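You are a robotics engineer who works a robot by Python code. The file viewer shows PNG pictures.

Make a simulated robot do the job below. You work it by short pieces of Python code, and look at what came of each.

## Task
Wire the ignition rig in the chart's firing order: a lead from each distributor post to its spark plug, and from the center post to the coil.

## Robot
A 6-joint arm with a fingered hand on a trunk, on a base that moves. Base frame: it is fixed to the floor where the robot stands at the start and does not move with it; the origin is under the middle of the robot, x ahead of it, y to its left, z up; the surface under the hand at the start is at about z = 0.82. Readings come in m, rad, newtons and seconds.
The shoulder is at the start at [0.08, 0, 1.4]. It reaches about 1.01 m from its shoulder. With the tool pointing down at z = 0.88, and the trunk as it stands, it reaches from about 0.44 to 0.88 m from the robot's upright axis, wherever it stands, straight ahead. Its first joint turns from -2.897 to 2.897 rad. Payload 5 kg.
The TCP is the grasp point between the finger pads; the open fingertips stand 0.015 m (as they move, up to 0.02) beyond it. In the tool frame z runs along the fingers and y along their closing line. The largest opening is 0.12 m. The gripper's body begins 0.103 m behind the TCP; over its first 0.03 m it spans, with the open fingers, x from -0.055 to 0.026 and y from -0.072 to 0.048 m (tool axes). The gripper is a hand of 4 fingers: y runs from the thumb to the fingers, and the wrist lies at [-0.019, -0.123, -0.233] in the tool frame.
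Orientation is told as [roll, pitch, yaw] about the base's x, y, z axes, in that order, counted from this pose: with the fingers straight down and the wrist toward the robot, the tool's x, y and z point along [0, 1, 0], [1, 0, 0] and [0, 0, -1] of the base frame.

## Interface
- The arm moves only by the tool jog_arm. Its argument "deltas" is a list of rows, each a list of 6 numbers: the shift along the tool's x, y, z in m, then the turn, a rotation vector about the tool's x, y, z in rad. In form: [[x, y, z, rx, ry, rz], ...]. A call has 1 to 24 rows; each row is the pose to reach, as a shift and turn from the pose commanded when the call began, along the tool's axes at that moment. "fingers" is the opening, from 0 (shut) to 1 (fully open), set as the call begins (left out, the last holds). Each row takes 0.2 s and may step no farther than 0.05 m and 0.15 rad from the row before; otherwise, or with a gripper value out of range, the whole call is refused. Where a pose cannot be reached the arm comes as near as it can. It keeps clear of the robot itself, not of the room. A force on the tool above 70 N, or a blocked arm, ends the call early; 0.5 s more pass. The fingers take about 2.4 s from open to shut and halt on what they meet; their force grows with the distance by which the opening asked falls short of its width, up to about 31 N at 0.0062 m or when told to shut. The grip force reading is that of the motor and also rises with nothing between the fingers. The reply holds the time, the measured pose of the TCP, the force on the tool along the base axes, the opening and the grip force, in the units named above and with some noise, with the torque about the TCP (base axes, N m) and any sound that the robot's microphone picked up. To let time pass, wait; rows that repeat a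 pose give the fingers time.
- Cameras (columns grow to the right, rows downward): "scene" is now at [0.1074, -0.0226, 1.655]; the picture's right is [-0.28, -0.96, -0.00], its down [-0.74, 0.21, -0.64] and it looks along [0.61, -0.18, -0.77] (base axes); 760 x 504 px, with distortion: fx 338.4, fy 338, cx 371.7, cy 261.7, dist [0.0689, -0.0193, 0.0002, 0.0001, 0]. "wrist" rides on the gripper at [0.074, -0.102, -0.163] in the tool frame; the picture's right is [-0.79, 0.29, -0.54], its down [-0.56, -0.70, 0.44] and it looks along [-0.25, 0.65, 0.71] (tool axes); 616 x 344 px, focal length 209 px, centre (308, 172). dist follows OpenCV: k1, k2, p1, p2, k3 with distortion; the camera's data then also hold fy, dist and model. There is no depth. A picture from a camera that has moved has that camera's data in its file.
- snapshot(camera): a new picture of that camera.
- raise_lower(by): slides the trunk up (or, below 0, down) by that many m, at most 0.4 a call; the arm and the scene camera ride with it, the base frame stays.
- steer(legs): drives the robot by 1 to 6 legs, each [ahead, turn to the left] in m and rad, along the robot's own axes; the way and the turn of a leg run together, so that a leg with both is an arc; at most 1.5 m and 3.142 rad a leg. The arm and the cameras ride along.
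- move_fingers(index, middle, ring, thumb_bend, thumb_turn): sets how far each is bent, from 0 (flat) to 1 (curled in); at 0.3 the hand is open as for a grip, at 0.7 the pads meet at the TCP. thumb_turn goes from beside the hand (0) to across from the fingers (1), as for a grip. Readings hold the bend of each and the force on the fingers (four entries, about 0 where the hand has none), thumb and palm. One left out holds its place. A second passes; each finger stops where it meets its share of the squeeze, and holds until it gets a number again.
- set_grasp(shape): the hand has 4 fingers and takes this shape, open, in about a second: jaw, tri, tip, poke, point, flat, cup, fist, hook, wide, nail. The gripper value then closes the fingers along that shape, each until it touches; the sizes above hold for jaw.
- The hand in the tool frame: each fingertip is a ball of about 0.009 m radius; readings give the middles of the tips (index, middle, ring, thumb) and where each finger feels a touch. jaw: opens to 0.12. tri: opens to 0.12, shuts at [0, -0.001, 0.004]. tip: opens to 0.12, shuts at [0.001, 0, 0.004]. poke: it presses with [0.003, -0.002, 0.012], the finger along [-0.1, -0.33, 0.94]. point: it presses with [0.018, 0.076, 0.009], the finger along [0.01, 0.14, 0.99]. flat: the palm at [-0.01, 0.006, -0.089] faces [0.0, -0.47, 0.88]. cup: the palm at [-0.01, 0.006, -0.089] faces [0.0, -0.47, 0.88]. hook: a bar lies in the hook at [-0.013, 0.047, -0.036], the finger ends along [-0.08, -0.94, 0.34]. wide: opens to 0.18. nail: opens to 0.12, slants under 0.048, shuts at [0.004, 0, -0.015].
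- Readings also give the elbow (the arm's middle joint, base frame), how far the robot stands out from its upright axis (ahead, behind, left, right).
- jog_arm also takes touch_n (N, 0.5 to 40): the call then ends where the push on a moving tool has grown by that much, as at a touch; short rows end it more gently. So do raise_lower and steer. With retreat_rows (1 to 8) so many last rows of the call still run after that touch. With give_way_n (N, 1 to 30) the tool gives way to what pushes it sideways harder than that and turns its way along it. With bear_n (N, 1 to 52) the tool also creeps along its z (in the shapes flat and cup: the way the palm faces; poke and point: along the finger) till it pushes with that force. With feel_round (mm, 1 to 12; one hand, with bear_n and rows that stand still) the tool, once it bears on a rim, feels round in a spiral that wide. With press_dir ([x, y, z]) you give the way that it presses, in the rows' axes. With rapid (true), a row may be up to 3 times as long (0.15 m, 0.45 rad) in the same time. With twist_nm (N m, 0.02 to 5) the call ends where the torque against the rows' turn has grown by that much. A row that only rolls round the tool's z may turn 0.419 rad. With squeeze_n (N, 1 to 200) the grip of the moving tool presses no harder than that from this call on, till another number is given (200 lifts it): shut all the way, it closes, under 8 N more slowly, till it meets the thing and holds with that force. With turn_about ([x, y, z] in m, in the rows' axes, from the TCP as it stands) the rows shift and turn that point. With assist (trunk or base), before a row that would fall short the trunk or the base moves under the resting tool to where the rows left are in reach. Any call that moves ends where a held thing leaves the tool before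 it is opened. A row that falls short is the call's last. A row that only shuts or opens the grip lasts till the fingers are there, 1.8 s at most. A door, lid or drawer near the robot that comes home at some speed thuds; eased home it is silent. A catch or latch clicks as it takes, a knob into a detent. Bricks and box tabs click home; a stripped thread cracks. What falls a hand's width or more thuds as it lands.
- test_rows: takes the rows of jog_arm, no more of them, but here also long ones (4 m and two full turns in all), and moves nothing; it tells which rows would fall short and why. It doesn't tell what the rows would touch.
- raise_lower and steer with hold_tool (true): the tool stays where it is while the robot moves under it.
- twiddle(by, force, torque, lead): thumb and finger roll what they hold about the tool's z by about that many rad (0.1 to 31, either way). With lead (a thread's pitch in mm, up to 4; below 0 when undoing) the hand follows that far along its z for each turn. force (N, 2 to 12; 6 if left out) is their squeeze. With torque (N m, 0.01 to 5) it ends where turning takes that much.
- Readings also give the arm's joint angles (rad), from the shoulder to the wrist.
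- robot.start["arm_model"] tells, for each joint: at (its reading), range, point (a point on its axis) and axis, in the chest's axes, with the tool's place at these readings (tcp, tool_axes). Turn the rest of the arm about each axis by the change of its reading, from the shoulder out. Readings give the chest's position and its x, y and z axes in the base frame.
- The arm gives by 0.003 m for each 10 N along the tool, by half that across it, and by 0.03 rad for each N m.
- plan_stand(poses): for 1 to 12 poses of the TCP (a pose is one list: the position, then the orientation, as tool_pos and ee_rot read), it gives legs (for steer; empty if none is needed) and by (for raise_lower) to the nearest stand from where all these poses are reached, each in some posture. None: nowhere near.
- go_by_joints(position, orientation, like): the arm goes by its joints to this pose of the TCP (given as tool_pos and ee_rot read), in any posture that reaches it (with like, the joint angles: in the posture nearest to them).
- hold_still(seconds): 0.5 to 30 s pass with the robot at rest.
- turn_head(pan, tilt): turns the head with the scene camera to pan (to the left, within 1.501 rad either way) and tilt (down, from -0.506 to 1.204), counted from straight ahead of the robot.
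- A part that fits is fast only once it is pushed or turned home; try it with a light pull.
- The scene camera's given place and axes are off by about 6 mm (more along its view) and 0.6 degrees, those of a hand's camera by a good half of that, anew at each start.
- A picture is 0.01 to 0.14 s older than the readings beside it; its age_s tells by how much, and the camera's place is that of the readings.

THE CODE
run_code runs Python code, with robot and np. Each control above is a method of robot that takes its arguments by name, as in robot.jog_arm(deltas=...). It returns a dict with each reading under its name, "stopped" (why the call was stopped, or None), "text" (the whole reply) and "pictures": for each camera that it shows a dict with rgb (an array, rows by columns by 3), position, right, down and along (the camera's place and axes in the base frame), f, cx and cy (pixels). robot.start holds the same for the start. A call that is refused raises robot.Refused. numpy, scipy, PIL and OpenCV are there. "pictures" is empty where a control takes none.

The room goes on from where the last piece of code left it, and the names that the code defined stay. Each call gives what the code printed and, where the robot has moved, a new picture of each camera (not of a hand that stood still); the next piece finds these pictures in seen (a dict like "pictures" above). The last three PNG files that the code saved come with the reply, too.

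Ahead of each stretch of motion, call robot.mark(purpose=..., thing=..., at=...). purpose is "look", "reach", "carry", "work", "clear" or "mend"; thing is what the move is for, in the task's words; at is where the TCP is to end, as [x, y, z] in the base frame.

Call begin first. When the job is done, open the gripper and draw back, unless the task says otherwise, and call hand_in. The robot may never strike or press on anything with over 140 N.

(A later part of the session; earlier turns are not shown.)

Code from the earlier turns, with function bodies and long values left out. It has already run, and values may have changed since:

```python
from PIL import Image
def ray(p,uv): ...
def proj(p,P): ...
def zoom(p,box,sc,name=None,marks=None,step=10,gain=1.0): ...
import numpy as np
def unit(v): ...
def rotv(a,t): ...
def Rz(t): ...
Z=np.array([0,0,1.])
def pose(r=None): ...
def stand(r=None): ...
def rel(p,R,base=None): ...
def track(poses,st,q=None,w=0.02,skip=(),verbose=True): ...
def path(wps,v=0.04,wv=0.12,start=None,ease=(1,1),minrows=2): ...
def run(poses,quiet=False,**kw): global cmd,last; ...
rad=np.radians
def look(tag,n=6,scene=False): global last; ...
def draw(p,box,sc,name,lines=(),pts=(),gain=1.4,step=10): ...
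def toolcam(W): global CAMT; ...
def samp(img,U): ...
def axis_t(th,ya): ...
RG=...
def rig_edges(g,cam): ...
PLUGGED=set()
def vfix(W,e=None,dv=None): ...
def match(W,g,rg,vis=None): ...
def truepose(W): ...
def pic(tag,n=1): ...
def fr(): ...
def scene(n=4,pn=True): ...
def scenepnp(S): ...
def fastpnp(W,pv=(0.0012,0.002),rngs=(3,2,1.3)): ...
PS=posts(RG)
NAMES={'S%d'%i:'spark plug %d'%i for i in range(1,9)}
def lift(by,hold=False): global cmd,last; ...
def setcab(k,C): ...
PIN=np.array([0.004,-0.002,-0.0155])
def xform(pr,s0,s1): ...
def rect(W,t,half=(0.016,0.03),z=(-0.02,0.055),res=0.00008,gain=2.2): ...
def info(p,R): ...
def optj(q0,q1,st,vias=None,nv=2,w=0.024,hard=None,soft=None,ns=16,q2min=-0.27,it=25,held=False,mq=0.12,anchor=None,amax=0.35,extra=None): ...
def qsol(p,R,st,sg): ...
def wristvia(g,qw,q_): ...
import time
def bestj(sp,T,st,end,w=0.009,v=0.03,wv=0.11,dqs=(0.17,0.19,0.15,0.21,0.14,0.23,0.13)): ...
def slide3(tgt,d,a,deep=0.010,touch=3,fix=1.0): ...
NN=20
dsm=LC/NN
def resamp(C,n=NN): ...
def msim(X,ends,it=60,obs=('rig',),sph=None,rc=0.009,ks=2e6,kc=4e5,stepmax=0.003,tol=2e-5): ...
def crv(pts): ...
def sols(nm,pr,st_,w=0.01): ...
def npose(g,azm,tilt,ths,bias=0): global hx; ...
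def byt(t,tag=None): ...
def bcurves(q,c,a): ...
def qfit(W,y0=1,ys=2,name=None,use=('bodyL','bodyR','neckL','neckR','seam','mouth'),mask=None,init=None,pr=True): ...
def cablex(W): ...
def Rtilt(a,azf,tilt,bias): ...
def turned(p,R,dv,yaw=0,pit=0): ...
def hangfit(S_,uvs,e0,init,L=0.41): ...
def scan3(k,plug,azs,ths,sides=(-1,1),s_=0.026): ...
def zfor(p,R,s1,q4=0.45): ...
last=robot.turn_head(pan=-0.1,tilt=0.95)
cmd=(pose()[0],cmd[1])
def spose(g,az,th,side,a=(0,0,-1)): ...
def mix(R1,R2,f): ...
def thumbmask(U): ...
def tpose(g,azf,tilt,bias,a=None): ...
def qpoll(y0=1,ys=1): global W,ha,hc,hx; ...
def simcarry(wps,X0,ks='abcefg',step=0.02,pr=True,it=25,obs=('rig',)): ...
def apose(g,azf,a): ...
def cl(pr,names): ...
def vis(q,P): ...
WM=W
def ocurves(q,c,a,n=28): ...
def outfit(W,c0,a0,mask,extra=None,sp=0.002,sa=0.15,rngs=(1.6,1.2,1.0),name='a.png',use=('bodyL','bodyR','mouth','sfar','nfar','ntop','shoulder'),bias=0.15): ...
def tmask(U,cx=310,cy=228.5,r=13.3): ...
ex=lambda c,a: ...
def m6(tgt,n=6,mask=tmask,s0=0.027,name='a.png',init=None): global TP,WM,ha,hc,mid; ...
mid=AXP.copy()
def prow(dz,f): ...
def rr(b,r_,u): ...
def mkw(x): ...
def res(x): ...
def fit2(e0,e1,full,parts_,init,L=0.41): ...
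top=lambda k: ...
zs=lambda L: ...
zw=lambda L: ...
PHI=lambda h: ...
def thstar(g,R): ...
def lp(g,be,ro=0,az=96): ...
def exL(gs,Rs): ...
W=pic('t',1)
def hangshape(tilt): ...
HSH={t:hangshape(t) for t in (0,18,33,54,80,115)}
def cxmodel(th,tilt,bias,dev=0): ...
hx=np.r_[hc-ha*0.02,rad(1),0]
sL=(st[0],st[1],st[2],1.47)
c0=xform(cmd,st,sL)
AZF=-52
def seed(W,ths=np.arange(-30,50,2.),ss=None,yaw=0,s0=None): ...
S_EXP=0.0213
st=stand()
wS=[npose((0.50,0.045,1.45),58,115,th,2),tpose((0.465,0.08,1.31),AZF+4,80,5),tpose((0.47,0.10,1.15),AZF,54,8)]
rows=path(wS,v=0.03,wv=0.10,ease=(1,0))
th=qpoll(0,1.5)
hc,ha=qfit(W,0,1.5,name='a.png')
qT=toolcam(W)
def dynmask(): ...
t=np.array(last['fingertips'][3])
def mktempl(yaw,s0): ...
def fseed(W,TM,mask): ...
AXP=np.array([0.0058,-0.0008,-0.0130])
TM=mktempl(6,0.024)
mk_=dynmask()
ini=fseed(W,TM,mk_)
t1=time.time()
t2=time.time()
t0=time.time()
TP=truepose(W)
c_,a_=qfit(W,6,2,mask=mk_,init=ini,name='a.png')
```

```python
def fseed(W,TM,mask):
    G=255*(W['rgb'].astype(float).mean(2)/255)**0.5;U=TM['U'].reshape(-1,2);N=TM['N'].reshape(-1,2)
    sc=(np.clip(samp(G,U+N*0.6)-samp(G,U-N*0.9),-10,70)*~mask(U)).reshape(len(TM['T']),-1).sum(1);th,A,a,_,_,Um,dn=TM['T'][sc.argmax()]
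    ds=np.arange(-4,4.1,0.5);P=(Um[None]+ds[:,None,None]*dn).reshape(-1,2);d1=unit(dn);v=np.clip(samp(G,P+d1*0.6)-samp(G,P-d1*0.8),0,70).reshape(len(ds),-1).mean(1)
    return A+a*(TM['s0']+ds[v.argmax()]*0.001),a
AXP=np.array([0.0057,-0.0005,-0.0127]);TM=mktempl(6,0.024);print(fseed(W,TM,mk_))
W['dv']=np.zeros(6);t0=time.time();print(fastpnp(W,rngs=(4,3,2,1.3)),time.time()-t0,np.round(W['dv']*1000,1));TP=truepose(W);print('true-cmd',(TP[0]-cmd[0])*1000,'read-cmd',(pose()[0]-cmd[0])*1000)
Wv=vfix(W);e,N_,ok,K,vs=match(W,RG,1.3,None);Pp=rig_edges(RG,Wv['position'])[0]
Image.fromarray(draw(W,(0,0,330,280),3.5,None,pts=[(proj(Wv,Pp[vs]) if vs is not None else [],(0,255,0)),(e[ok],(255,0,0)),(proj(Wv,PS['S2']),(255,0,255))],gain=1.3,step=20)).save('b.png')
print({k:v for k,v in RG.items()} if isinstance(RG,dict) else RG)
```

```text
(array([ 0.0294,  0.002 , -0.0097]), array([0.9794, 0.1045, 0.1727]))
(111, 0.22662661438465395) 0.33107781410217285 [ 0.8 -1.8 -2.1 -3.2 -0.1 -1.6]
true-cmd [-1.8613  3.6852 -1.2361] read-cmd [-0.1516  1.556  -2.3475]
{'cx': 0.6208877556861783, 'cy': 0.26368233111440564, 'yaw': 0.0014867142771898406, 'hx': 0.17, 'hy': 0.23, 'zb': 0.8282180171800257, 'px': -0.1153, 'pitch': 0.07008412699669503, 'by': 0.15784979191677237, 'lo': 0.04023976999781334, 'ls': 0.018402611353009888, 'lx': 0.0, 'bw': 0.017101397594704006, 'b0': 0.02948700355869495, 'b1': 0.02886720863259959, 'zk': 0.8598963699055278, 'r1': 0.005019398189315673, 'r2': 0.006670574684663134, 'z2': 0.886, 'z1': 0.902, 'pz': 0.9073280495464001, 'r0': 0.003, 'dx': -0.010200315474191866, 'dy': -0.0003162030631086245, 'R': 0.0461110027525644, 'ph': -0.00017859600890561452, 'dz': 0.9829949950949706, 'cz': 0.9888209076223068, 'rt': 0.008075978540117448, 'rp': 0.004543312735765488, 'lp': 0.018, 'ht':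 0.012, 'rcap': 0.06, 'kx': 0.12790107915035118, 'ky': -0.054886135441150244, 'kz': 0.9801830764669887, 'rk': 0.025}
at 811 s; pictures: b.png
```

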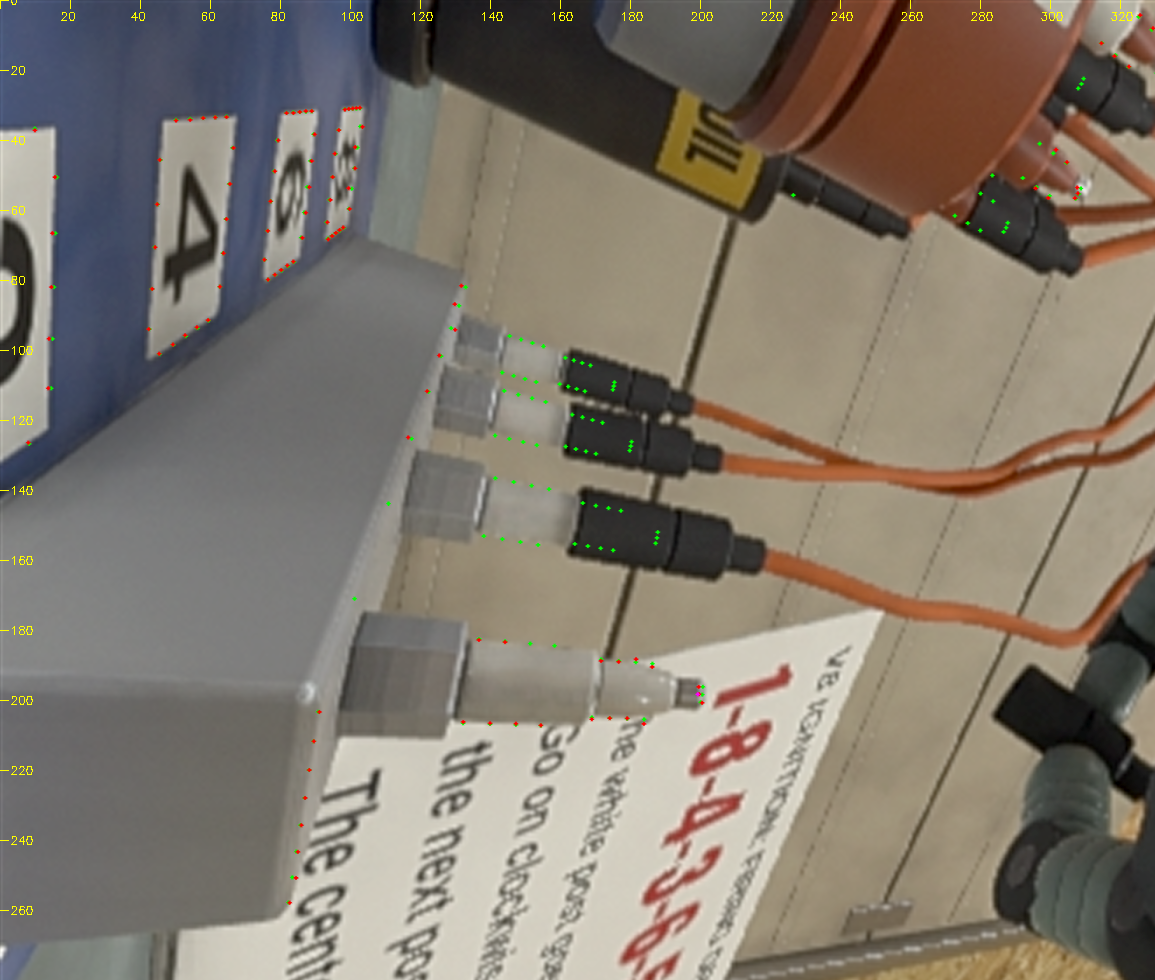

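```python
def servo2(tgt,azf,tilt=19,nmax=7,h=0.005,y0=6,ys=2,b0=6,dcx=3,go=True,dv=None,rmax=1.3,first=0.011):
    global hc,ha,hx,TP,WM,mid,HIST
    dv=dv.copy();mid=AXP.copy();shots=[];HIST=[]
    for it in range(nmax):
        W=pic('sv',1) if it else look('sv',1);W['dv']=dv.copy();nn=fastpnp(W,rngs=(3,2,1.3) if it<2 else (2,1.3));dv=W['dv']
        TP=truepose(W);WM=W;mk_=dynmask();hc,ha=qfit(W,y0,ys,mask=mk_,init=fseed(W,TM,mk_),pr=False);th=np.degrees(np.arctan2(ha[2],abs(ha[0])));s_=(hc-AXP)@ha;hx=np.r_[hc-ha*0.02,rad(th),np.arcsin(ha[1])]
        d=TP[0]+TP[1]@hc-PS[tgt];cx=cablex(W);t=last['t'];u=proj(qT,hc);rate=np.linalg.norm(u-HIST[-1][1])*0.85/max(t-HIST[-1][0],0.3) if it>1 else 9;HIST.append((t,u,th));shots.append((W,hc,ha))
        print('t %.1f th %.1f yaw %.1f s %.1f'%(t,th,np.degrees(hx[4]),s_*1000),'d',np.round(d*1000,1),'cx',cx,'rate %.1f'%rate,'gf',last['grasp_force'],'pnp',nn[0],round(nn[1],2))
        if not -28<th<48 or s_>0.0325: print('abort');break
        if it>1 and rate<rmax and np.linalg.norm(d[:2])<0.003:
            if go: r=slide3(tgt,d,TP[1]@ha);print('slid',r['stopped'])
            break
        cx0=368+0.85*th+dcx;bias=np.clip(b0-0.25*((cx if cx else (450 if it<2 or th>HIST[-2][2] else 290))-cx0),-16,18);R=Rtilt(ha,azf,tilt,bias)
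        m=PS[tgt]+[0,0,h if it else first]-(TP[0]+TP[1]@hc-cmd[0]-cmd[1]@hc)
        run(path([(m-R@hc,R)],v=0.012 if it else 0.018,wv=0.13 if it else 0.09,ease=(0,1) if it else (1,1)),quiet=True)
    ims=[draw(v,(262,176,334,232),5,None,lines=[(proj(qT,C_),(0,255,0)) for C_ in bcurves(qT,c_,a_).values()],pts=[(proj(vfix(v),PS[tgt]),(255,0,0))],gain=1.6) for v,c_,a_ in shots]
    ims+=[ims[0]*0]*(-len(ims)%3);Image.fromarray(np.vstack([np.hstack(ims[i:i+3]) for i in range(0,len(ims),3)])).save('b.png')
servo2('S2',AZF,dv=W['dv'])
W=pic('s2on',2);W['dv']=WM['dv'].copy();fastpnp(W);Image.fromarray(rect(W,PS['S2'],z=(-0.035,0.05))).save('a.png');print(last['wrist_force'],last['grasp_force'])
```

```text
t 811.0 th 25.1 yaw 0.8 s 22.4 d [ 4.2 -4.2 76.2] cx None rate 9.0 gf 19.0 pnp 114 0.21
t 817.1 th 42.6 yaw 1.6 s 23.5 d [ 5.3 -5.4 11. ] cx 349.0 rate 9.0 gf 18.9 pnp 140 0.21
t 819.0 th 46.0 yaw 0.8 s 24.0 d [ 1.6 -2.7  5.5] cx 359.0 rate 0.5 gf 19.1 pnp 156 0.26
t 820.5 th 49.4 yaw 1.4 s 24.8 d [ 1.9 -1.3  4.6] cx 363.0 rate 0.3 gf 19.4 pnp 164 0.19
abort
[-0.8, -0.1, 0.0] 19.4
at 822 s; pictures: scene, wrist, b.png, a.png
```

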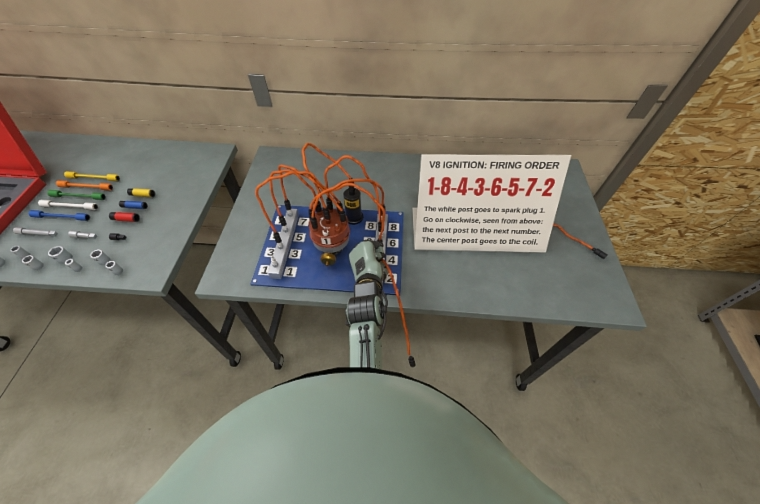

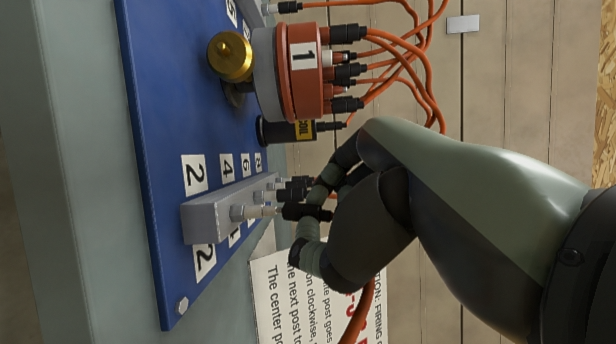

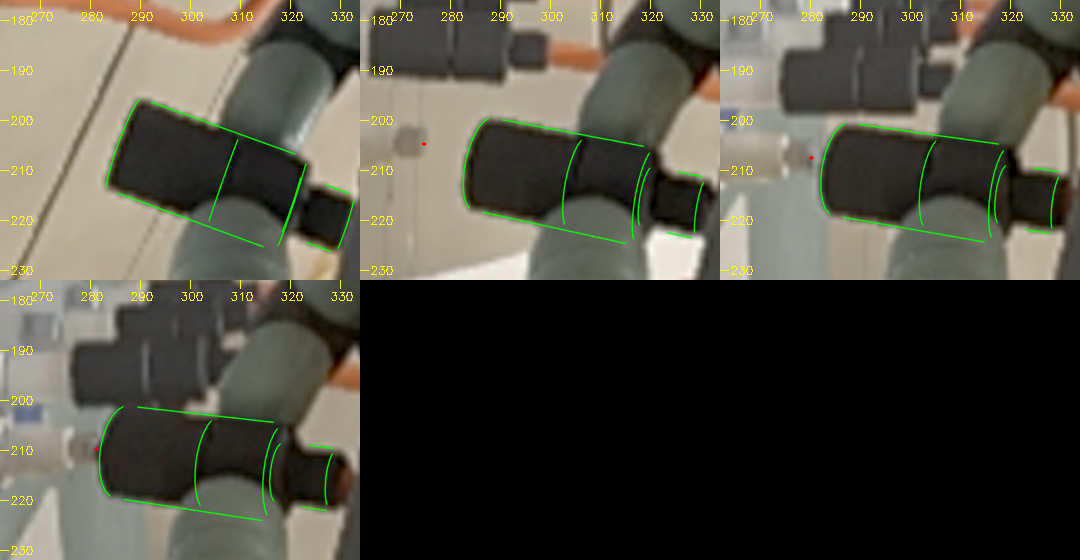

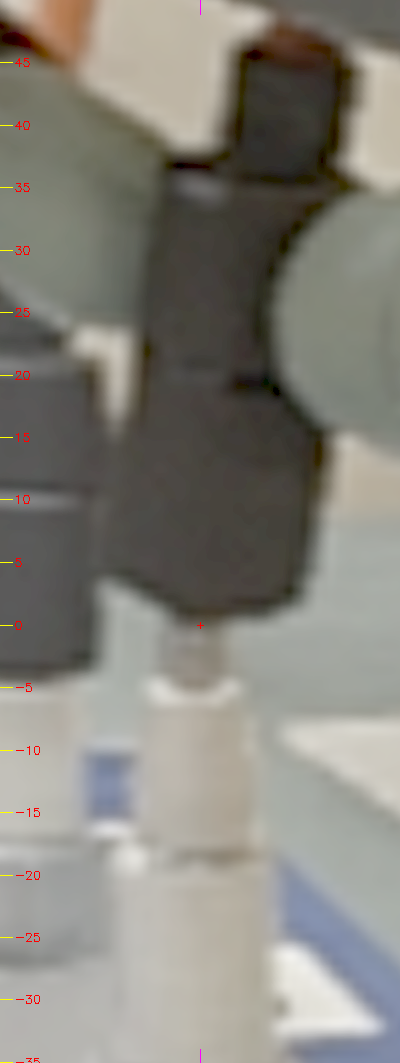

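```python
def mktempl(yaw,s0,ths=np.arange(-30,50,2.)):
    T=[]
    for th in ths:
        for dn_ in (-0.0012,0,0.0012):
            a=axis_t(rad(th),rad(yaw));A=AXP+np.cross(a,[0,1,0])*dn_;C=bcurves(qT,A+a*s0,a);Us=[];Ns=[]
            for k in('bodyL','bodyR'):
                U=proj(qT,C[k][2:13]);Us.append(U);Ns.append(np.tile(unit(U[5]-proj(qT,A+a*(s0-0.0135))),(11,1)))
            T.append((th,A,a,np.vstack(Us),np.vstack(Ns),proj(qT,C['mouth']),proj(qT,A+a*0.021)-proj(qT,A+a*0.020)))
    return dict(T=T,U=np.array([t[3] for t in T]),N=np.array([t[4] for t in T]),s0=s0)
print(hc,ha,hc-ha*((hc-AXP)@ha),last['fingertips'],last['touch'],info(*cmd))
mk_=dynmask();c_,a_=qfit(W,1,3,mask=mk_,init=(hc,ha),name='a.png');TP=truepose(W);print((TP[0]+TP[1]@c_-PS['S2'])*1000,TP[1]@a_)
for th in (50,58,66):
    a_=axis_t(rad(th),0)
    for tl,z in ((19,0.029),(0,0.008)):
        pr=tpose(PS['S2']+[0,0,z],AZF,tl,0,a=a_);sols('%d %d'%(th,tl),pr,st,0.009)
print(np.round(last['joint angles'],2))
for th in (45,55): print(th,[[cxmodel(th,tl,b) for b in (-20,-10,0,10,20)] for tl in (18,)])
```

```text
[ 0.0209 -0.0002  0.007 ] [0.651  0.0247 0.7587] [ 0.0047 -0.0008 -0.0118] [[0.0054, 0.0131, -0.0135], [-0.0104, -0.0038, -0.0685], [-0.033, -0.0045, -0.0785], [0.0042, -0.0176, -0.0166]] [[0.0047, 0.0058, -0.0141], None, None, [0.0029, -0.0097, -0.0157]] boot azm 12 tilt 21 | fingers az -37 down 38
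theta 47.4 yaw 0.0 s 24.9 off [-1.1 -0.2  1. ] mouth [21.4 -0.7  6.6]
[ 1.3053 -0.6431  4.3644] [ 0.3102  0.0831 -0.947 ]
50 19 [([0.13, -0.01, 1.72, 0.04, -0.53, -0.76], 0.26), ([0.13, -0.01, 1.72, -3.1, 0.53, 2.38], -0.24)] [(0.0232, 'rig', 'ttip'), (0.0438, 'cab_f', 'curl'), (0.0949, 'board', 'thumb')]
50 0 [([0.05, 0.11, 1.67, -0.17, -0.88, -0.74], 0.38), ([0.05, 0.11, 1.67, 2.97, 0.88, 2.41], -0.11)] [(0.0062, 'rig', 'itip'), (0.0308, 'cab_f', 'curl'), (0.0847, 'board', 'index')]
58 19 [([0.19, 0.02, 1.72, 0.27, -0.66, -0.89], 0.29), ([0.19, 0.02, 1.72, -2.87, 0.66, 2.25], -0.01)] [(0.0232, 'rig', 'ttip'), (0.0384, 'cab_f', 'curl'), (0.0955, 'board', 'thumb')]
58 0 [([0.11, 0.15, 1.66, -0.02, -0.98, -0.78], 0.42), ([0.11, 0.15, 1.66, 3.12, 0.98, 2.36], -0.26)] [(0.0063, 'rig', 'itip'), (0.0247, 'cab_f', 'curl'), (0.0852, 'board', 'index')]
66 19 [([0.25, 0.06, 1.71, 0.44, -0.8, -0.95], 0.33), ([0.25, 0.06, 1.71, -2.71, 0.8, 2.19], 0.16)] [(0.0232, 'rig', 'ttip'), (0.0333, 'cab_f', 'curl'), (0.096, 'board', 'thumb')]
66 0 [([0.16, 0.19, 1.64, 0.12, -1.08, -0.8], 0.46), ([0.16, 0.19, 1.64, -3.03, 1.08, 2.34], -0.16)] [(0.0063, 'rig', 'itip'), (0.0192, 'cab_f', 'curl'), (0.0856, 'board', 'index')]
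[ 0.06 -0.05  0.    1.7  -0.29 -0.41 -0.58]
45 [[385, 386, 388, 388, 387]]
55 [[391, 390, 387, 381, 370]]
at 822 s; pictures: a.png
```

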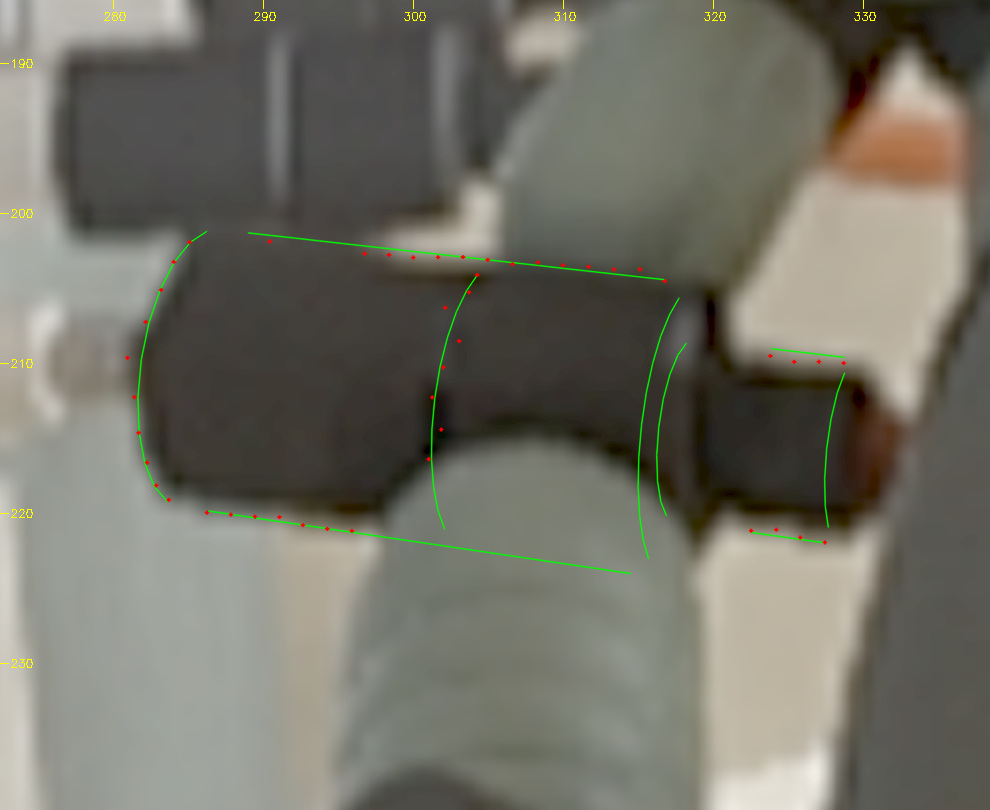

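```python
AXP=np.array([0.0046,-0.0008,-0.0120]);S_EXP=0.0245;TM=mktempl(0.5,0.0245,np.arange(20,72,2.));dv=W['dv'].copy();shots=[]
for it in range(4):
    W=pic('sv',1) if it else look('sv',1);W['dv']=dv.copy();nn=fastpnp(W,rngs=(2,1.3));dv=W['dv'];TP=truepose(W);WM=W;mk_=dynmask()
    hc,ha=qfit(W,0.5,2,mask=mk_,init=fseed(W,TM,mk_),pr=False);th=np.degrees(np.arctan2(ha[2],ha[0]));d=TP[0]+TP[1]@hc-PS['S2'];aw=TP[1]@ha;shots.append((W,hc,ha))
    print('t %.1f th %.1f yaw %.1f'%(last['t'],th,np.degrees(np.arcsin(ha[1]))),np.round(d*1000,1),np.round(aw,2),last['grasp_force'])
    if not 20<th<70: break
    if np.linalg.norm(d[:2])<0.003 and aw[2]<-0.91:
        r=slide3('S2',d,aw);print(r['stopped']);break
    R=Rtilt(ha,AZF,18,5);m=PS['S2']+[0,0,0.005]-(TP[0]+TP[1]@hc-cmd[0]-cmd[1]@hc)
    run(path([(m-R@hc,R)],v=0.012,wv=0.13,ease=(0,1)),quiet=True)
W=pic('s2on',2);W['dv']=dv.copy();fastpnp(W);Image.fromarray(rect(W,PS['S2'],z=(-0.035,0.05))).save('a.png');print(last['wrist_force'],last['grasp_force'])
TP=truepose(W);mk_=dynmask();hc,ha=qfit(W,0.5,3,mask=mk_,init=fseed(W,TM,mk_),name='b.png');print((TP[0]+TP[1]@hc-PS['S2'])*1000,TP[1]@ha)
```

```text
t 820.5 th 48.9 yaw 0.1 [ 2.3 -1.1  3.9] [ 0.33  0.06 -0.94] 19.4
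t 826.3 stop None pos [0.5129 0.0964 0.9171] err [ 0.1  1.5 -0.2] [-0.004  0.001 -0.001] F [0.6, -0.6, 1.4] w 0.008 gf 19.0
   {'touch': [[0.0047, 0.0058, -0.0128], None, None, [0.0029, -0.0098, -0.0164]], "joints allow a turn about the tool's z of": [2.967, -2.793]}
None
[0.6, -0.6, 1.4] 19.0
theta 51.1 yaw 0.4 s 25.3 off [-0.1  0.1  0.1] mouth [20.4 -0.6  7.8]
[ 1.8036 -0.1404 -8.7752] [ 0.0213 -0.0298 -0.9993]
at 826 s; pictures: scene, wrist, a.png, b.png
```

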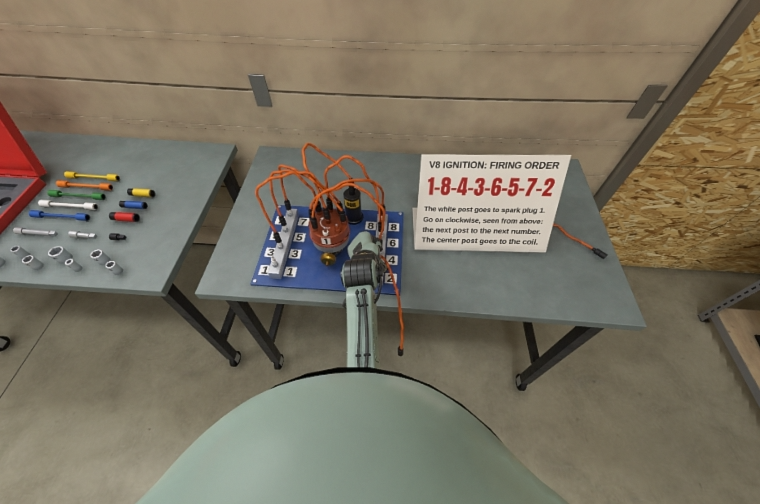

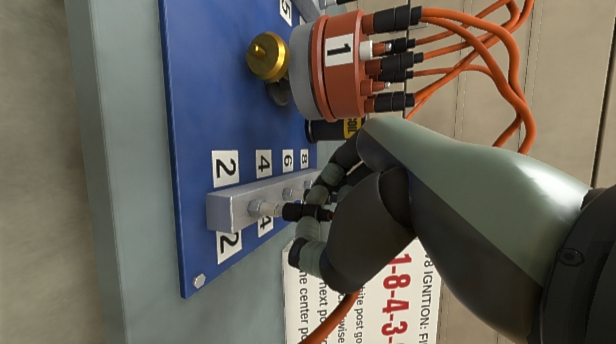

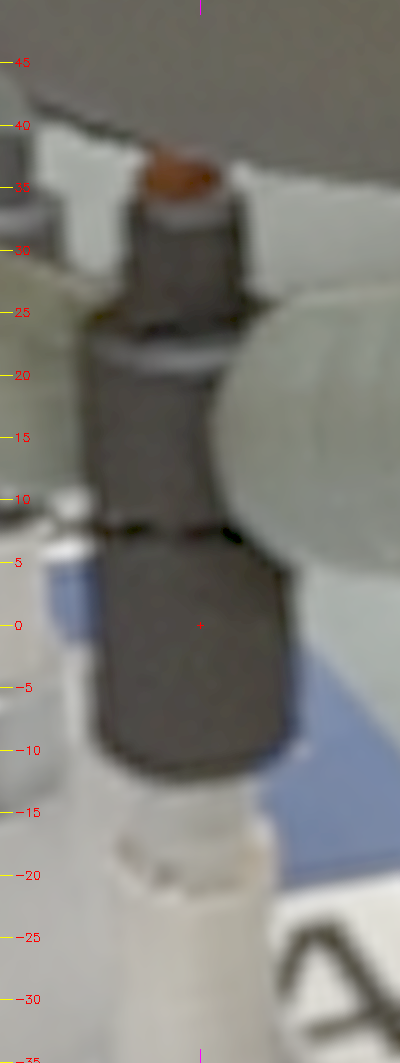

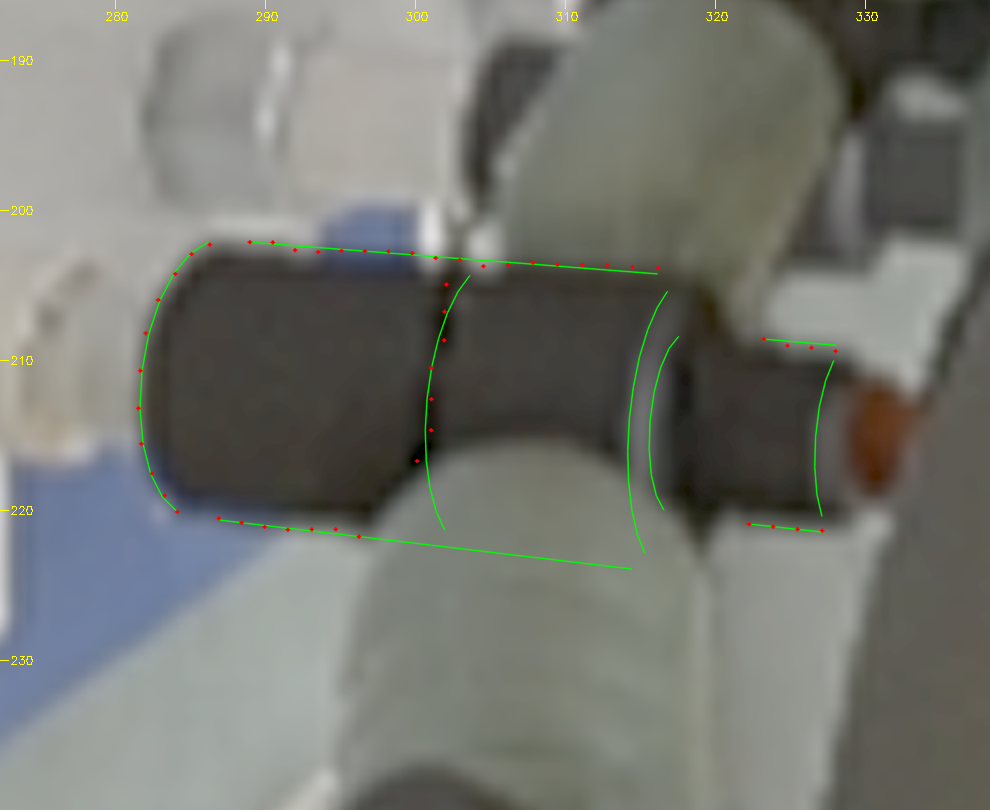

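```python
def push2(tgt,shift=0.003,roll=3.5,depths=(.002,.005,.008,.011,.014,.016),touch=18,sq=22,fwd=0.0):
    p0,Rk=cmd;g0=p0+Rk@AXP;yh=-unit(Rk[:,1]*[1,1,0]);ax=np.cross(Z,yh);fh=unit(Rk[:,2]*[1,1,0]);rows=[]
    for z in depths:
        f=min(1,0.3+z/0.011);Rn=rotv(ax,rad(roll)*f)@Rk;rows.append((g0+(yh*shift+fh*fwd)*f-[0,0,z]-Rn@AXP,Rn))
    robot.mark(purpose="work",thing="push the boot home on "+NAMES[tgt],at=list(map(float,rows[-1][0])))
    r=run(rows,touch_n=touch,fingers=0,squeeze_n=sq);fr();print('HEARD',[l for l in r['text'].split('\n') if 'heard' in l]);return r
r=push2('S2')
W=pic('s2post',3);W['dv']=dv.copy();fastpnp(W);Image.fromarray(rect(W,PS['S2'],z=(-0.035,0.05))).save('a.png')
```

```text
t 828.0 stop None pos [0.5123 0.0964 0.907 ] err [1.6 3.1 5.6] [ 0.007 -0.007  0.   ] F [5.7, 3.8, 12.2] w 0.0081 gf 21.7
   {'touch': [[0.0068, 0.0073, -0.0105], None, None, [0.0024, -0.0087, -0.0169]], "joints allow a turn about the tool's z of": [2.967, -2.793], 'heard': 'snap'}
  fingers [26.1, 0.1, 0.1, 0.0, 20.8, 0.0] [0.0097, 0.0129, -0.0142] [0.001, -0.0163, -0.0174] [[0.0068, 0.0073, -0.0105], None, None, [0.0024, -0.0087, -0.0169]]
HEARD ['heard: snap']
at 828 s; pictures: scene, wrist, a.png
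```

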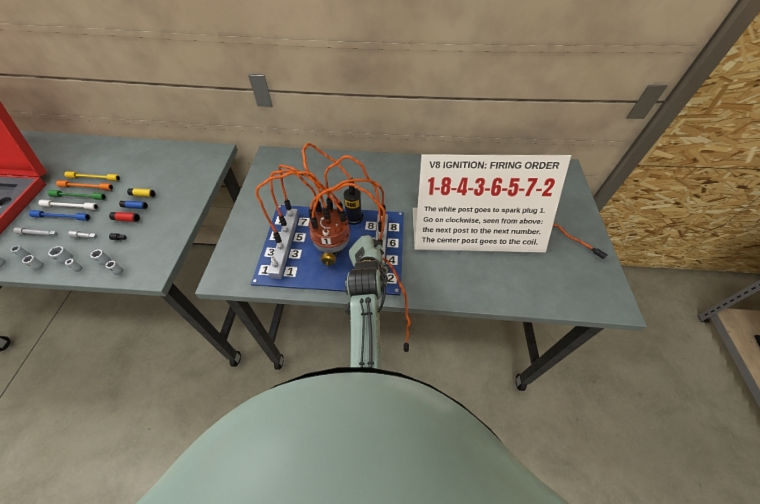

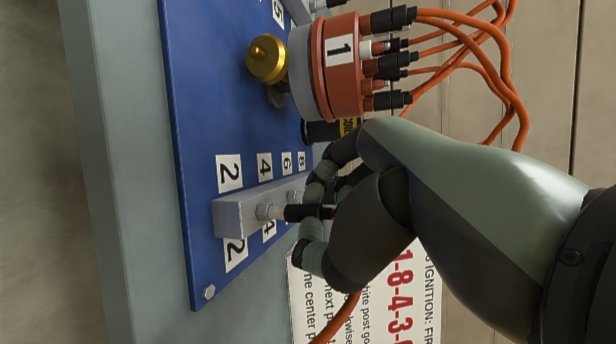

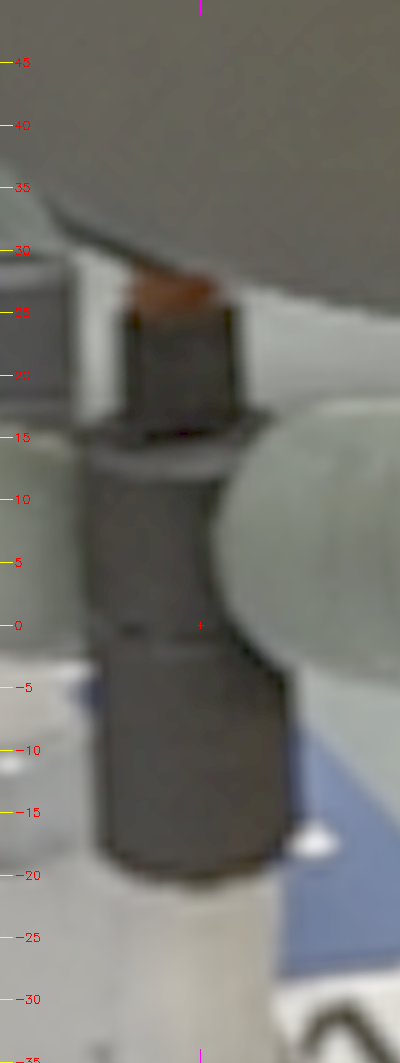

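```python
PLUGGED.add('S2');p0,Rk=cmd;pu=p0+[0.0012,0.002,0.0055];fh=unit(Rk[:,2]*[1,1,0]);rh=np.cross(fh,Z);print(fh)
rows=path([turned(pu,Rk,rr(0.015,0,0.003),0,0),turned(pu,Rk,rr(0.04,-0.004,0.010),0,-4),turned(pu,Rk,rr(0.10,-0.005,0.03),6,-12)],v=0.024,start=(pu,Rk));k=track(rows,st,w=0.019)
print(info(*rows[-1]),rows[-1][0])
assert k['margin']>0.03
robot.mark(purpose="clear",thing="lead boot on "+NAMES['S2'],at=list(map(float,rows[-1][0])))
run([(pu,Rk)]*3,fingers=0.16,quiet=True);r=run(rows)
robot.snapshot(camera='scene');time.sleep(2.5)
W=look('doneS2',4);W['dv']=dv.copy();fastpnp(W);S=scene(6);scenepnp(S);Sv=vfix(S)
zoom(S,(300,200,460,400),5,'b.png');Image.fromarray(rect(W,PS['S2'],z=(-0.035,0.05))).save('a.png')
```

```text
[ 0.6727 -0.7399 -0.    ]
rows 7 joint margin 0.18 (6, 1) max dq 0.13 end q [-0.2  -0.09  0.    1.85 -0.52 -0.74 -0.52] 
 clear [(-0.0017, 'rig', 'itip', 0), (0.0417, 'cab_f', 'curl', 0), (0.0823, 'board', 'thumb', 0), (0.089, 'table', 'thumb', 0), (0.1112, 'cab_b', 'curl', 0), (0.1135, 'cab_e', 'curl', 1)]
boot azm -27 tilt 15 | fingers az -42 down 37 [0.4504 0.1727 0.9398]
t 831.3 stop None pos [0.449  0.1764 0.9379] err [-1.4  3.7 -1.9] [0.    0.    0.001] F [-0.9, -1.2, -0.2] w 0.0201 gf 0.1
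   {"joints allow a turn about the tool's z of": [2.967, -2.967]}
at 832 s; pictures: scene, wrist, b.png, a.png
```

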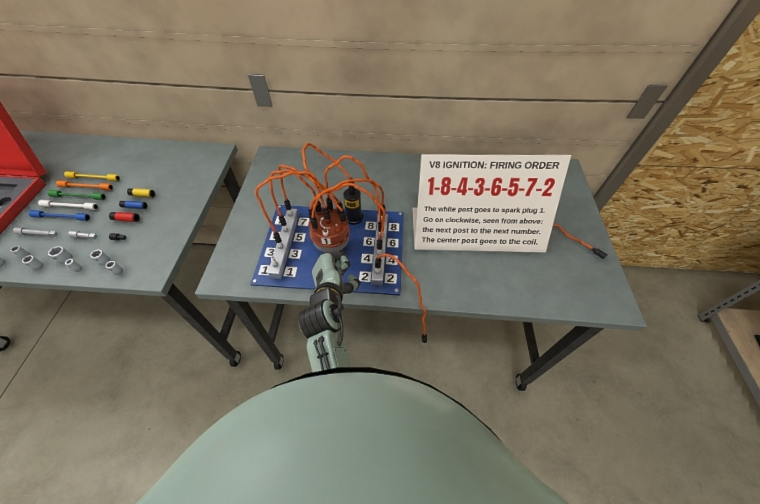

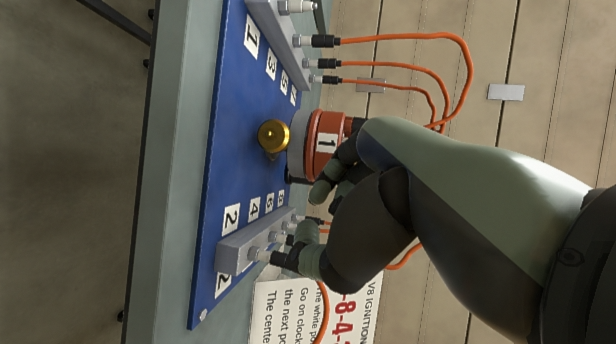

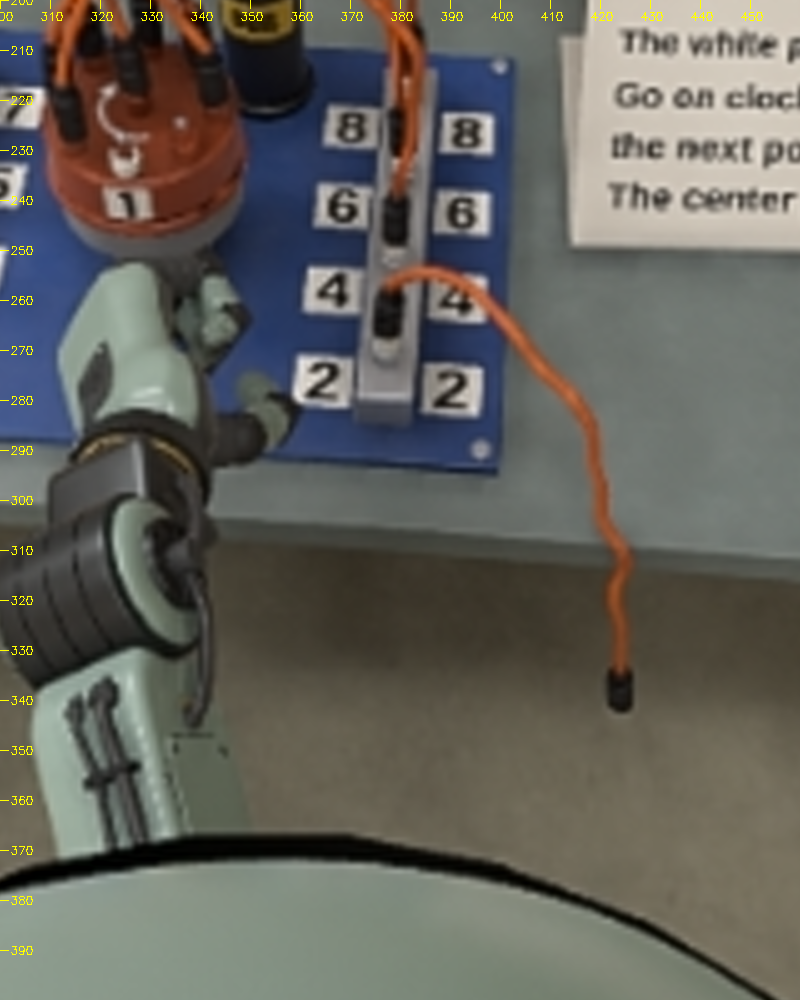

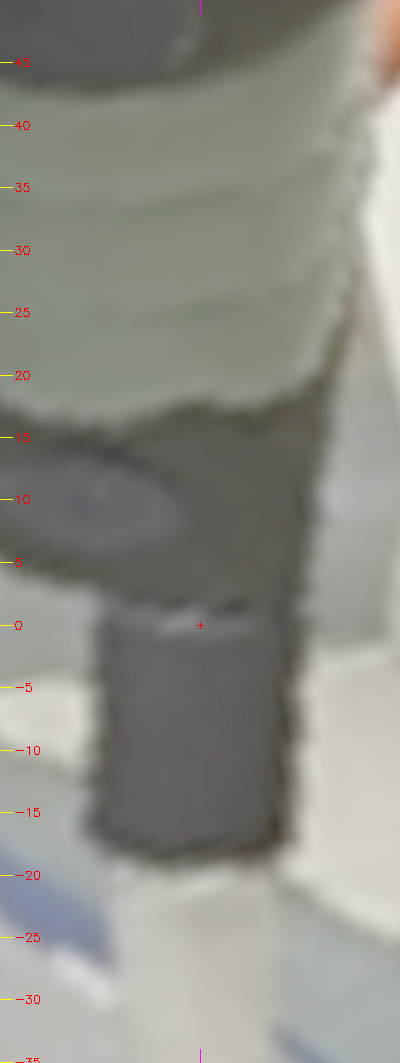

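```python
uvs=[(300+x/5,200+y/5) for x,y in [(390,288),(420,272),(460,278),(500,315),(535,365),(580,405),(597,460),(602,520),(624,560),(615,600),(620,670)]]
e0=top('S2');init=resamp(crv([e0,(0.49,0.09,0.975),(0.45,0.04,0.975),(0.415,-0.01,0.9),(0.40,-0.04,0.8),(0.39,-0.045,0.70)]),NN)
Ch=hangfit(S,uvs,e0,init);print(np.round(Ch[::2],3))
for uv in [(424,341.5),(424,334),(424.8,312)]:
    r_=unit(ray(Sv,uv)[0]);print(uv,[np.round(Sv['position']+r_*(x-Sv['position'][0])/r_[0],3) for x in(0.37,0.38,0.39,0.40,0.41)])
gH=Ch[-1]+[0,0,-0.017];st=stand()
for zc in (1.42,1.38,1.34):
    for az in (-20,-10,0):
        sols('%.2f az%d'%(zc,az),spose(gH,az,20,-1),(st[0],st[1],st[2],zc))
print(np.round(last['joint angles'],2))
```

```text
[[ 0.506  0.106  0.934]
 [ 0.494  0.084  0.966]
 [ 0.471  0.052  0.977]
 [ 0.446  0.024  0.962]
 [ 0.432 -0.003  0.935]
 [ 0.423 -0.017  0.898]
 [ 0.415 -0.025  0.858]
 [ 0.408 -0.037  0.82 ]
 [ 0.402 -0.043  0.78 ]
 [ 0.395 -0.047  0.739]
 [ 0.385 -0.053  0.7  ]]
(424, 341.5) [array([ 0.37 , -0.056,  0.676]), array([ 0.38 , -0.058,  0.651]), array([ 0.39 , -0.061,  0.627]), array([ 0.4  , -0.064,  0.602]), array([ 0.41 , -0.067,  0.578])]
(424, 334) [array([ 0.37 , -0.049,  0.735]), array([ 0.38 , -0.051,  0.712]), array([ 0.39 , -0.054,  0.688]), array([ 0.4  , -0.057,  0.665]), array([ 0.41 , -0.06 ,  0.642])]
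(424.8, 312) [array([ 0.37 , -0.034,  0.882]), array([ 0.38 , -0.036,  0.862]), array([ 0.39 , -0.039,  0.843]), array([ 0.4  , -0.041,  0.823]), array([ 0.41 , -0.043,  0.803])]
1.42 az-20 [([0.79, 0.03, 0.9, 1.72, -0.91, 2.75], 0.25), ([0.79, 0.03, 0.9, -1.42, 0.91, -0.39], 0.3)] [(0.0981, 'board', 'curl'), (0.1481, 'rig', 'curl'), (0.2515, 'foot', 'curl')]
1.42 az-10 [([0.87, 0.13, 0.77, 1.58, -1.11, 2.74], 0.26), ([0.87, 0.13, 0.77, -1.56, 1.11, -0.4], 0.4)] [(0.1025, 'board', 'curl'), (0.1528, 'rig', 'curl'), (0.2573, 'foot', 'curl')]
1.42 az0 [([0.91, 0.27, 0.56, 1.47, -1.27, 2.65], 0.35), ([0.91, 0.27, 0.56, -1.67, 1.27, -0.49], 0.53)] [(0.1074, 'board', 'curl'), (0.158, 'rig', 'curl'), (0.2629, 'foot', 'curl')]
1.38 az-20 [([0.79, -0.05, 1.14, 1.6, -0.89, 2.96], 0.05), ([0.79, -0.05, 1.14, -1.54, 0.89, -0.19], 0.22)] [(0.0981, 'board', 'curl'), (0.1481, 'rig', 'curl'), (0.2515, 'foot', 'curl')]
1.38 az-10 [([0.87, 0.03, 1.05, 1.49, -1.11, 2.94], 0.06), ([0.87, 0.03, 1.05, -1.65, 1.11, -0.2], 0.3)] [(0.1025, 'board', 'curl'), (0.1528, 'rig', 'curl'), (0.2573, 'foot', 'curl')]
1.38 az0 [([0.91, 0.14, 0.92, 1.4, -1.3, 2.88], 0.12), ([0.91, 0.14, 0.92, -1.74, 1.3, -0.26], 0.41)] [(0.1074, 'board', 'curl'), (0.158, 'rig', 'curl'), (0.2629, 'foot', 'curl')]
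1.34 az-20 [([0.79, -0.11, 1.34, 1.49, -0.9, 3.13], -0.13), ([0.79, -0.11, 1.34, -1.65, 0.9, -0.01], 0.16)] [(0.0981, 'board', 'curl'), (0.1481, 'rig', 'curl'), (0.2515, 'foot', 'curl')]
1.34 az-10 [([0.87, -0.03, 1.25, 1.42, -1.13, 3.1], -0.09), ([0.87, -0.03, 1.25, -1.72, 1.13, -0.05], 0.24)] [(0.1025, 'board', 'curl'), (0.1528, 'rig', 'curl'), (0.2573, 'foot', 'curl')]
1.34 az0 [([0.91, 0.07, 1.14, 1.36, -1.33, 3.04], -0.04), ([0.91, 0.07, 1.14, -1.78, 1.33, -0.1], 0.34)] [(0.1074, 'board', 'curl'), (0.158, 'rig', 'curl'), (0.2629, 'foot', 'curl')]
[-0.21 -0.09  0.    1.85 -0.52 -0.74 -0.51]
at 832 s; pictures: none, as the robot has not moved
```

```python
Chx=np.vstack([Ch,Ch[-1]+np.array([-0.2,-0.05,-0.98])*0.022,Ch[-1]+np.array([-0.2,-0.05,-0.98])*0.044]);setcab('h',resamp(Chx))
aHh=unit([-0.15,-0.05,-0.98]);gH=Ch[-1]+aHh*0.017;ZC=1.41;s1=(st[0],st[1],st[2],ZC);dz=st[3]-ZC
pG,RGg=spose(gH,-15,21,-1,aHh);fh=unit(RGg[:,2]*[1,1,0]);pre=pG-fh*0.05+[0,0,0.012]
q1=qsol(pre,RGg,s1,1);q0=np.array(last['joint angles']);print(np.round(q0,2),np.round(q1,2))
sp,T=optj(q0,q1,st,nv=2,w=0.026,hard={'rig':0.025,'table':0.03,'board':0.025,'cab_h':0.035},q2min=-0.24)
rows,k=bestj(sp,T,st,(pre+[0,0,dz],RGg),w=0.026,v=0.035,wv=0.12)
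for p,R in rows[::3]: print(np.round(p+R@PIN,3),np.round(R[:,2],2))
print(robot.test_rows(deltas=[rel(p,R,cmd) for p,R in rows[:24]])['text'][:400])
```

```text
[-0.21 -0.09  0.    1.85 -0.52 -0.74 -0.51] [ 0.85 -0.14  0.    1.3  -1.85  0.98  0.03]
cost 444.98 in 3s
rows 35 joint margin 0.13 (34, 1) max dq 0.10 end q [ 0.85 -0.14  0.    1.3  -1.85  0.98  0.03] 
 clear [(-0.0129, 'cab_h', 'index', 21), (-0.0004, 'table', 'index', 27), (0.0153, 'cab_f', 'index', 6), (0.0231, 'board', 'index', 26), (0.032, 'rig', 'index', 22), (0.0726, 'cab_g', 'index', 5)]
[0.446 0.177 0.954] [ 0.6  -0.54 -0.59]
[0.499 0.135 1.016] [ 0.63 -0.61 -0.48]
[0.543 0.08  1.09 ] [ 0.65 -0.7  -0.3 ]
[0.566 0.026 1.166] [ 0.66 -0.75  0.  ]
[0.567 0.01  1.201] [ 0.68 -0.66  0.31]
[0.563 0.02  1.184] [ 0.75 -0.45  0.48]
[0.548 0.033 1.115] [ 0.87 -0.19  0.46]
[0.514 0.033 1.019] [ 0.96 -0.01  0.28]
[0.467 0.019 0.929] [1.   0.04 0.06]
[ 0.411 -0.003  0.848] [ 0.99 -0.04 -0.17]
[ 0.369 -0.023  0.795] [ 0.93 -0.16 -0.33]
[ 0.339 -0.037  0.76 ] [ 0.85 -0.25 -0.46]
every row is in reach
fingertips at the last pose, as now bent (base frame): [[0.486, 0.041, 0.942], [0.443, 0.035, 0.964], [0.431, 0.047, 0.98], [0.482, 0.014, 0.97]]
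at 832 s; pictures: scene, wrist
```

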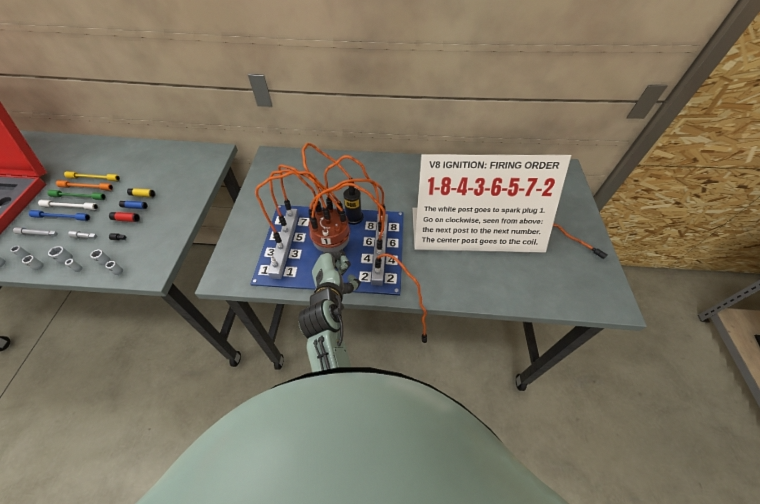

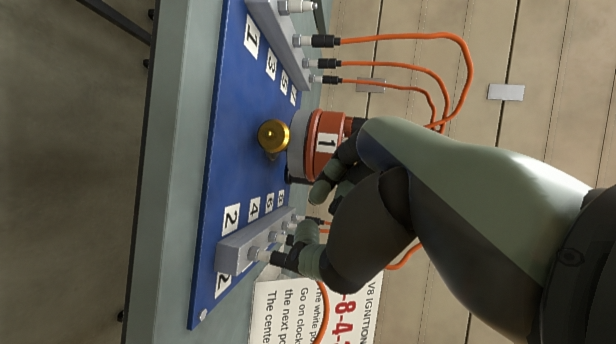

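```python
best=None
for vs in ([((0.37,0.17,0.85),(-0.9,-0.55,-0.45)),((0.33,0.09,0.75),(-1.4,0.2,-0.2))],[((0.36,0.17,0.82),(-0.9,-0.6,-0.45)),((0.33,0.12,0.72),(-1.4,0.0,-0.2))]):
    vias=[wristvia(np.array(g),qw,q0) for g,qw in vs];print(np.round(vias,2))
    sp,T=optj(q0,q1,st,vias=vias,w=0.026,hard={'rig':0.025,'table':0.03,'board':0.025,'cab_h':0.035},q2min=-0.25)
    rows,k=bestj(sp,T,st,(pre+[0,0,dz],RGg),w=0.026,v=0.035,wv=0.12)
    for p,R in rows[::3]: print(np.round(p+R@PIN,3),np.round(R[:,2],2))
    if best is None or k['worst'][0][0]>best[0]: best=(k['worst'][0][0],rows)
rows=best[1]
```

```text
[[-0.3  -0.23  0.    1.66 -0.9  -0.55 -0.45]
 [ 0.17 -0.3   0.    1.38 -1.4   0.2  -0.2 ]]
cost 2.38 in 4s
rows 17 joint margin 0.02 (7, 1) max dq 0.16 end q [ 0.85 -0.14  0.    1.3  -1.85  0.98  0.03] 
 clear [(0.0285, 'table', 'index', 7), (0.0406, 'cab_h', 'ttip', 14), (0.0572, 'rig', 'index', 1), (0.0576, 'board', 'index', 3), (0.1357, 'cab_g', 'index', 0), (0.1479, 'cab_f', 'itip', 0)]
[0.431 0.183 0.937] [ 0.6  -0.55 -0.59]
[0.378 0.182 0.88 ] [ 0.62 -0.64 -0.45]
[0.355 0.137 0.809] [ 0.73 -0.62 -0.29]
[0.361 0.089 0.76 ] [ 0.78 -0.51 -0.35]
[0.366 0.038 0.753] [ 0.84 -0.38 -0.39]
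[ 0.342 -0.029  0.757] [ 0.84 -0.28 -0.46]
[[-0.33 -0.21  0.    1.59 -0.9  -0.6  -0.45]
 [-0.02 -0.24  0.    1.29 -1.4   0.   -0.2 ]]
cost 2.42 in 5s
rows 16 joint margin 0.02 (5, 1) max dq 0.17 end q [ 0.85 -0.14  0.    1.3  -1.85  0.98  0.03] 
 clear [(0.0284, 'table', 'index', 4), (0.0397, 'cab_h', 'ttip', 13), (0.0583, 'board', 'index', 3), (0.0583, 'rig', 'index', 1), (0.1362, 'cab_g', 'index', 0), (0.1489, 'cab_f', 'itip', 0)]
[0.43  0.184 0.937] [ 0.6  -0.54 -0.59]
[0.368 0.182 0.867] [ 0.64 -0.61 -0.47]
[0.355 0.118 0.788] [ 0.73 -0.61 -0.3 ]
[0.364 0.063 0.744] [ 0.79 -0.5  -0.35]
[0.362 0.007 0.747] [ 0.84 -0.36 -0.42]
[ 0.335 -0.039  0.756] [ 0.84 -0.26 -0.48]
at 832 s; pictures: none, as the robot has not moved
```

```python
tr=robot.test_rows(deltas=[rel(p,R,cmd) for p,R in rows])['text'];print(tr[:200]);assert tr.startswith('every row')
robot.mark(purpose="reach",thing="free boot of plug 2's lead",at=list(map(float,pG)))
r=run(rows,fingers=0.27);print(np.round(last['joint angles'],2))
if not r['stopped'] and np.linalg.norm(pose()[0]-cmd[0])<0.01: lift(ZC-stand()[3])
st=stand();print(st,cmd[0]-pose()[0])
W=look('hpre',4);S=scene(6)
zoom(W,(200,120,420,300),5,'a.png',gain=1.5);zoom(S,(340,220,500,400),6,'b.png',gain=1.3);pass
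```

```text
every row is in reach
fingertips at the last pose, as now bent (base frame): [[0.34, -0.018, 0.753], [0.309, -0.03, 0.788], [0.309, -0.032, 0.811], [0.33, -0.055, 0.758]]
t 835.5 stop None pos [ 0.3496 -0.0396  0.7486] err [-0.5  1.4 -3.5] [ 0.001  0.003 -0.   ] F [0.7, 0.1, -1.0] w 0.0317 gf 0.1
   {"joints allow a turn about the tool's z of": [4.538, -1.047]}
[ 0.85 -0.14  0.    1.29 -1.85  0.98  0.02]
t 836.8 stop None pos [ 0.3502 -0.0405  0.6881] err [ 0.1  0.5 -3.2] [-0.001 -0.    -0.002] F [-0.4, 0.5, -0.8] w 0.0317 gf 0.0
(-0.1643, 0.0607, np.float64(0.1770182391573012), 1.4093) [-0.0001 -0.0005  0.0032]
at 837 s; pictures: scene, wrist, a.png, b.png
```

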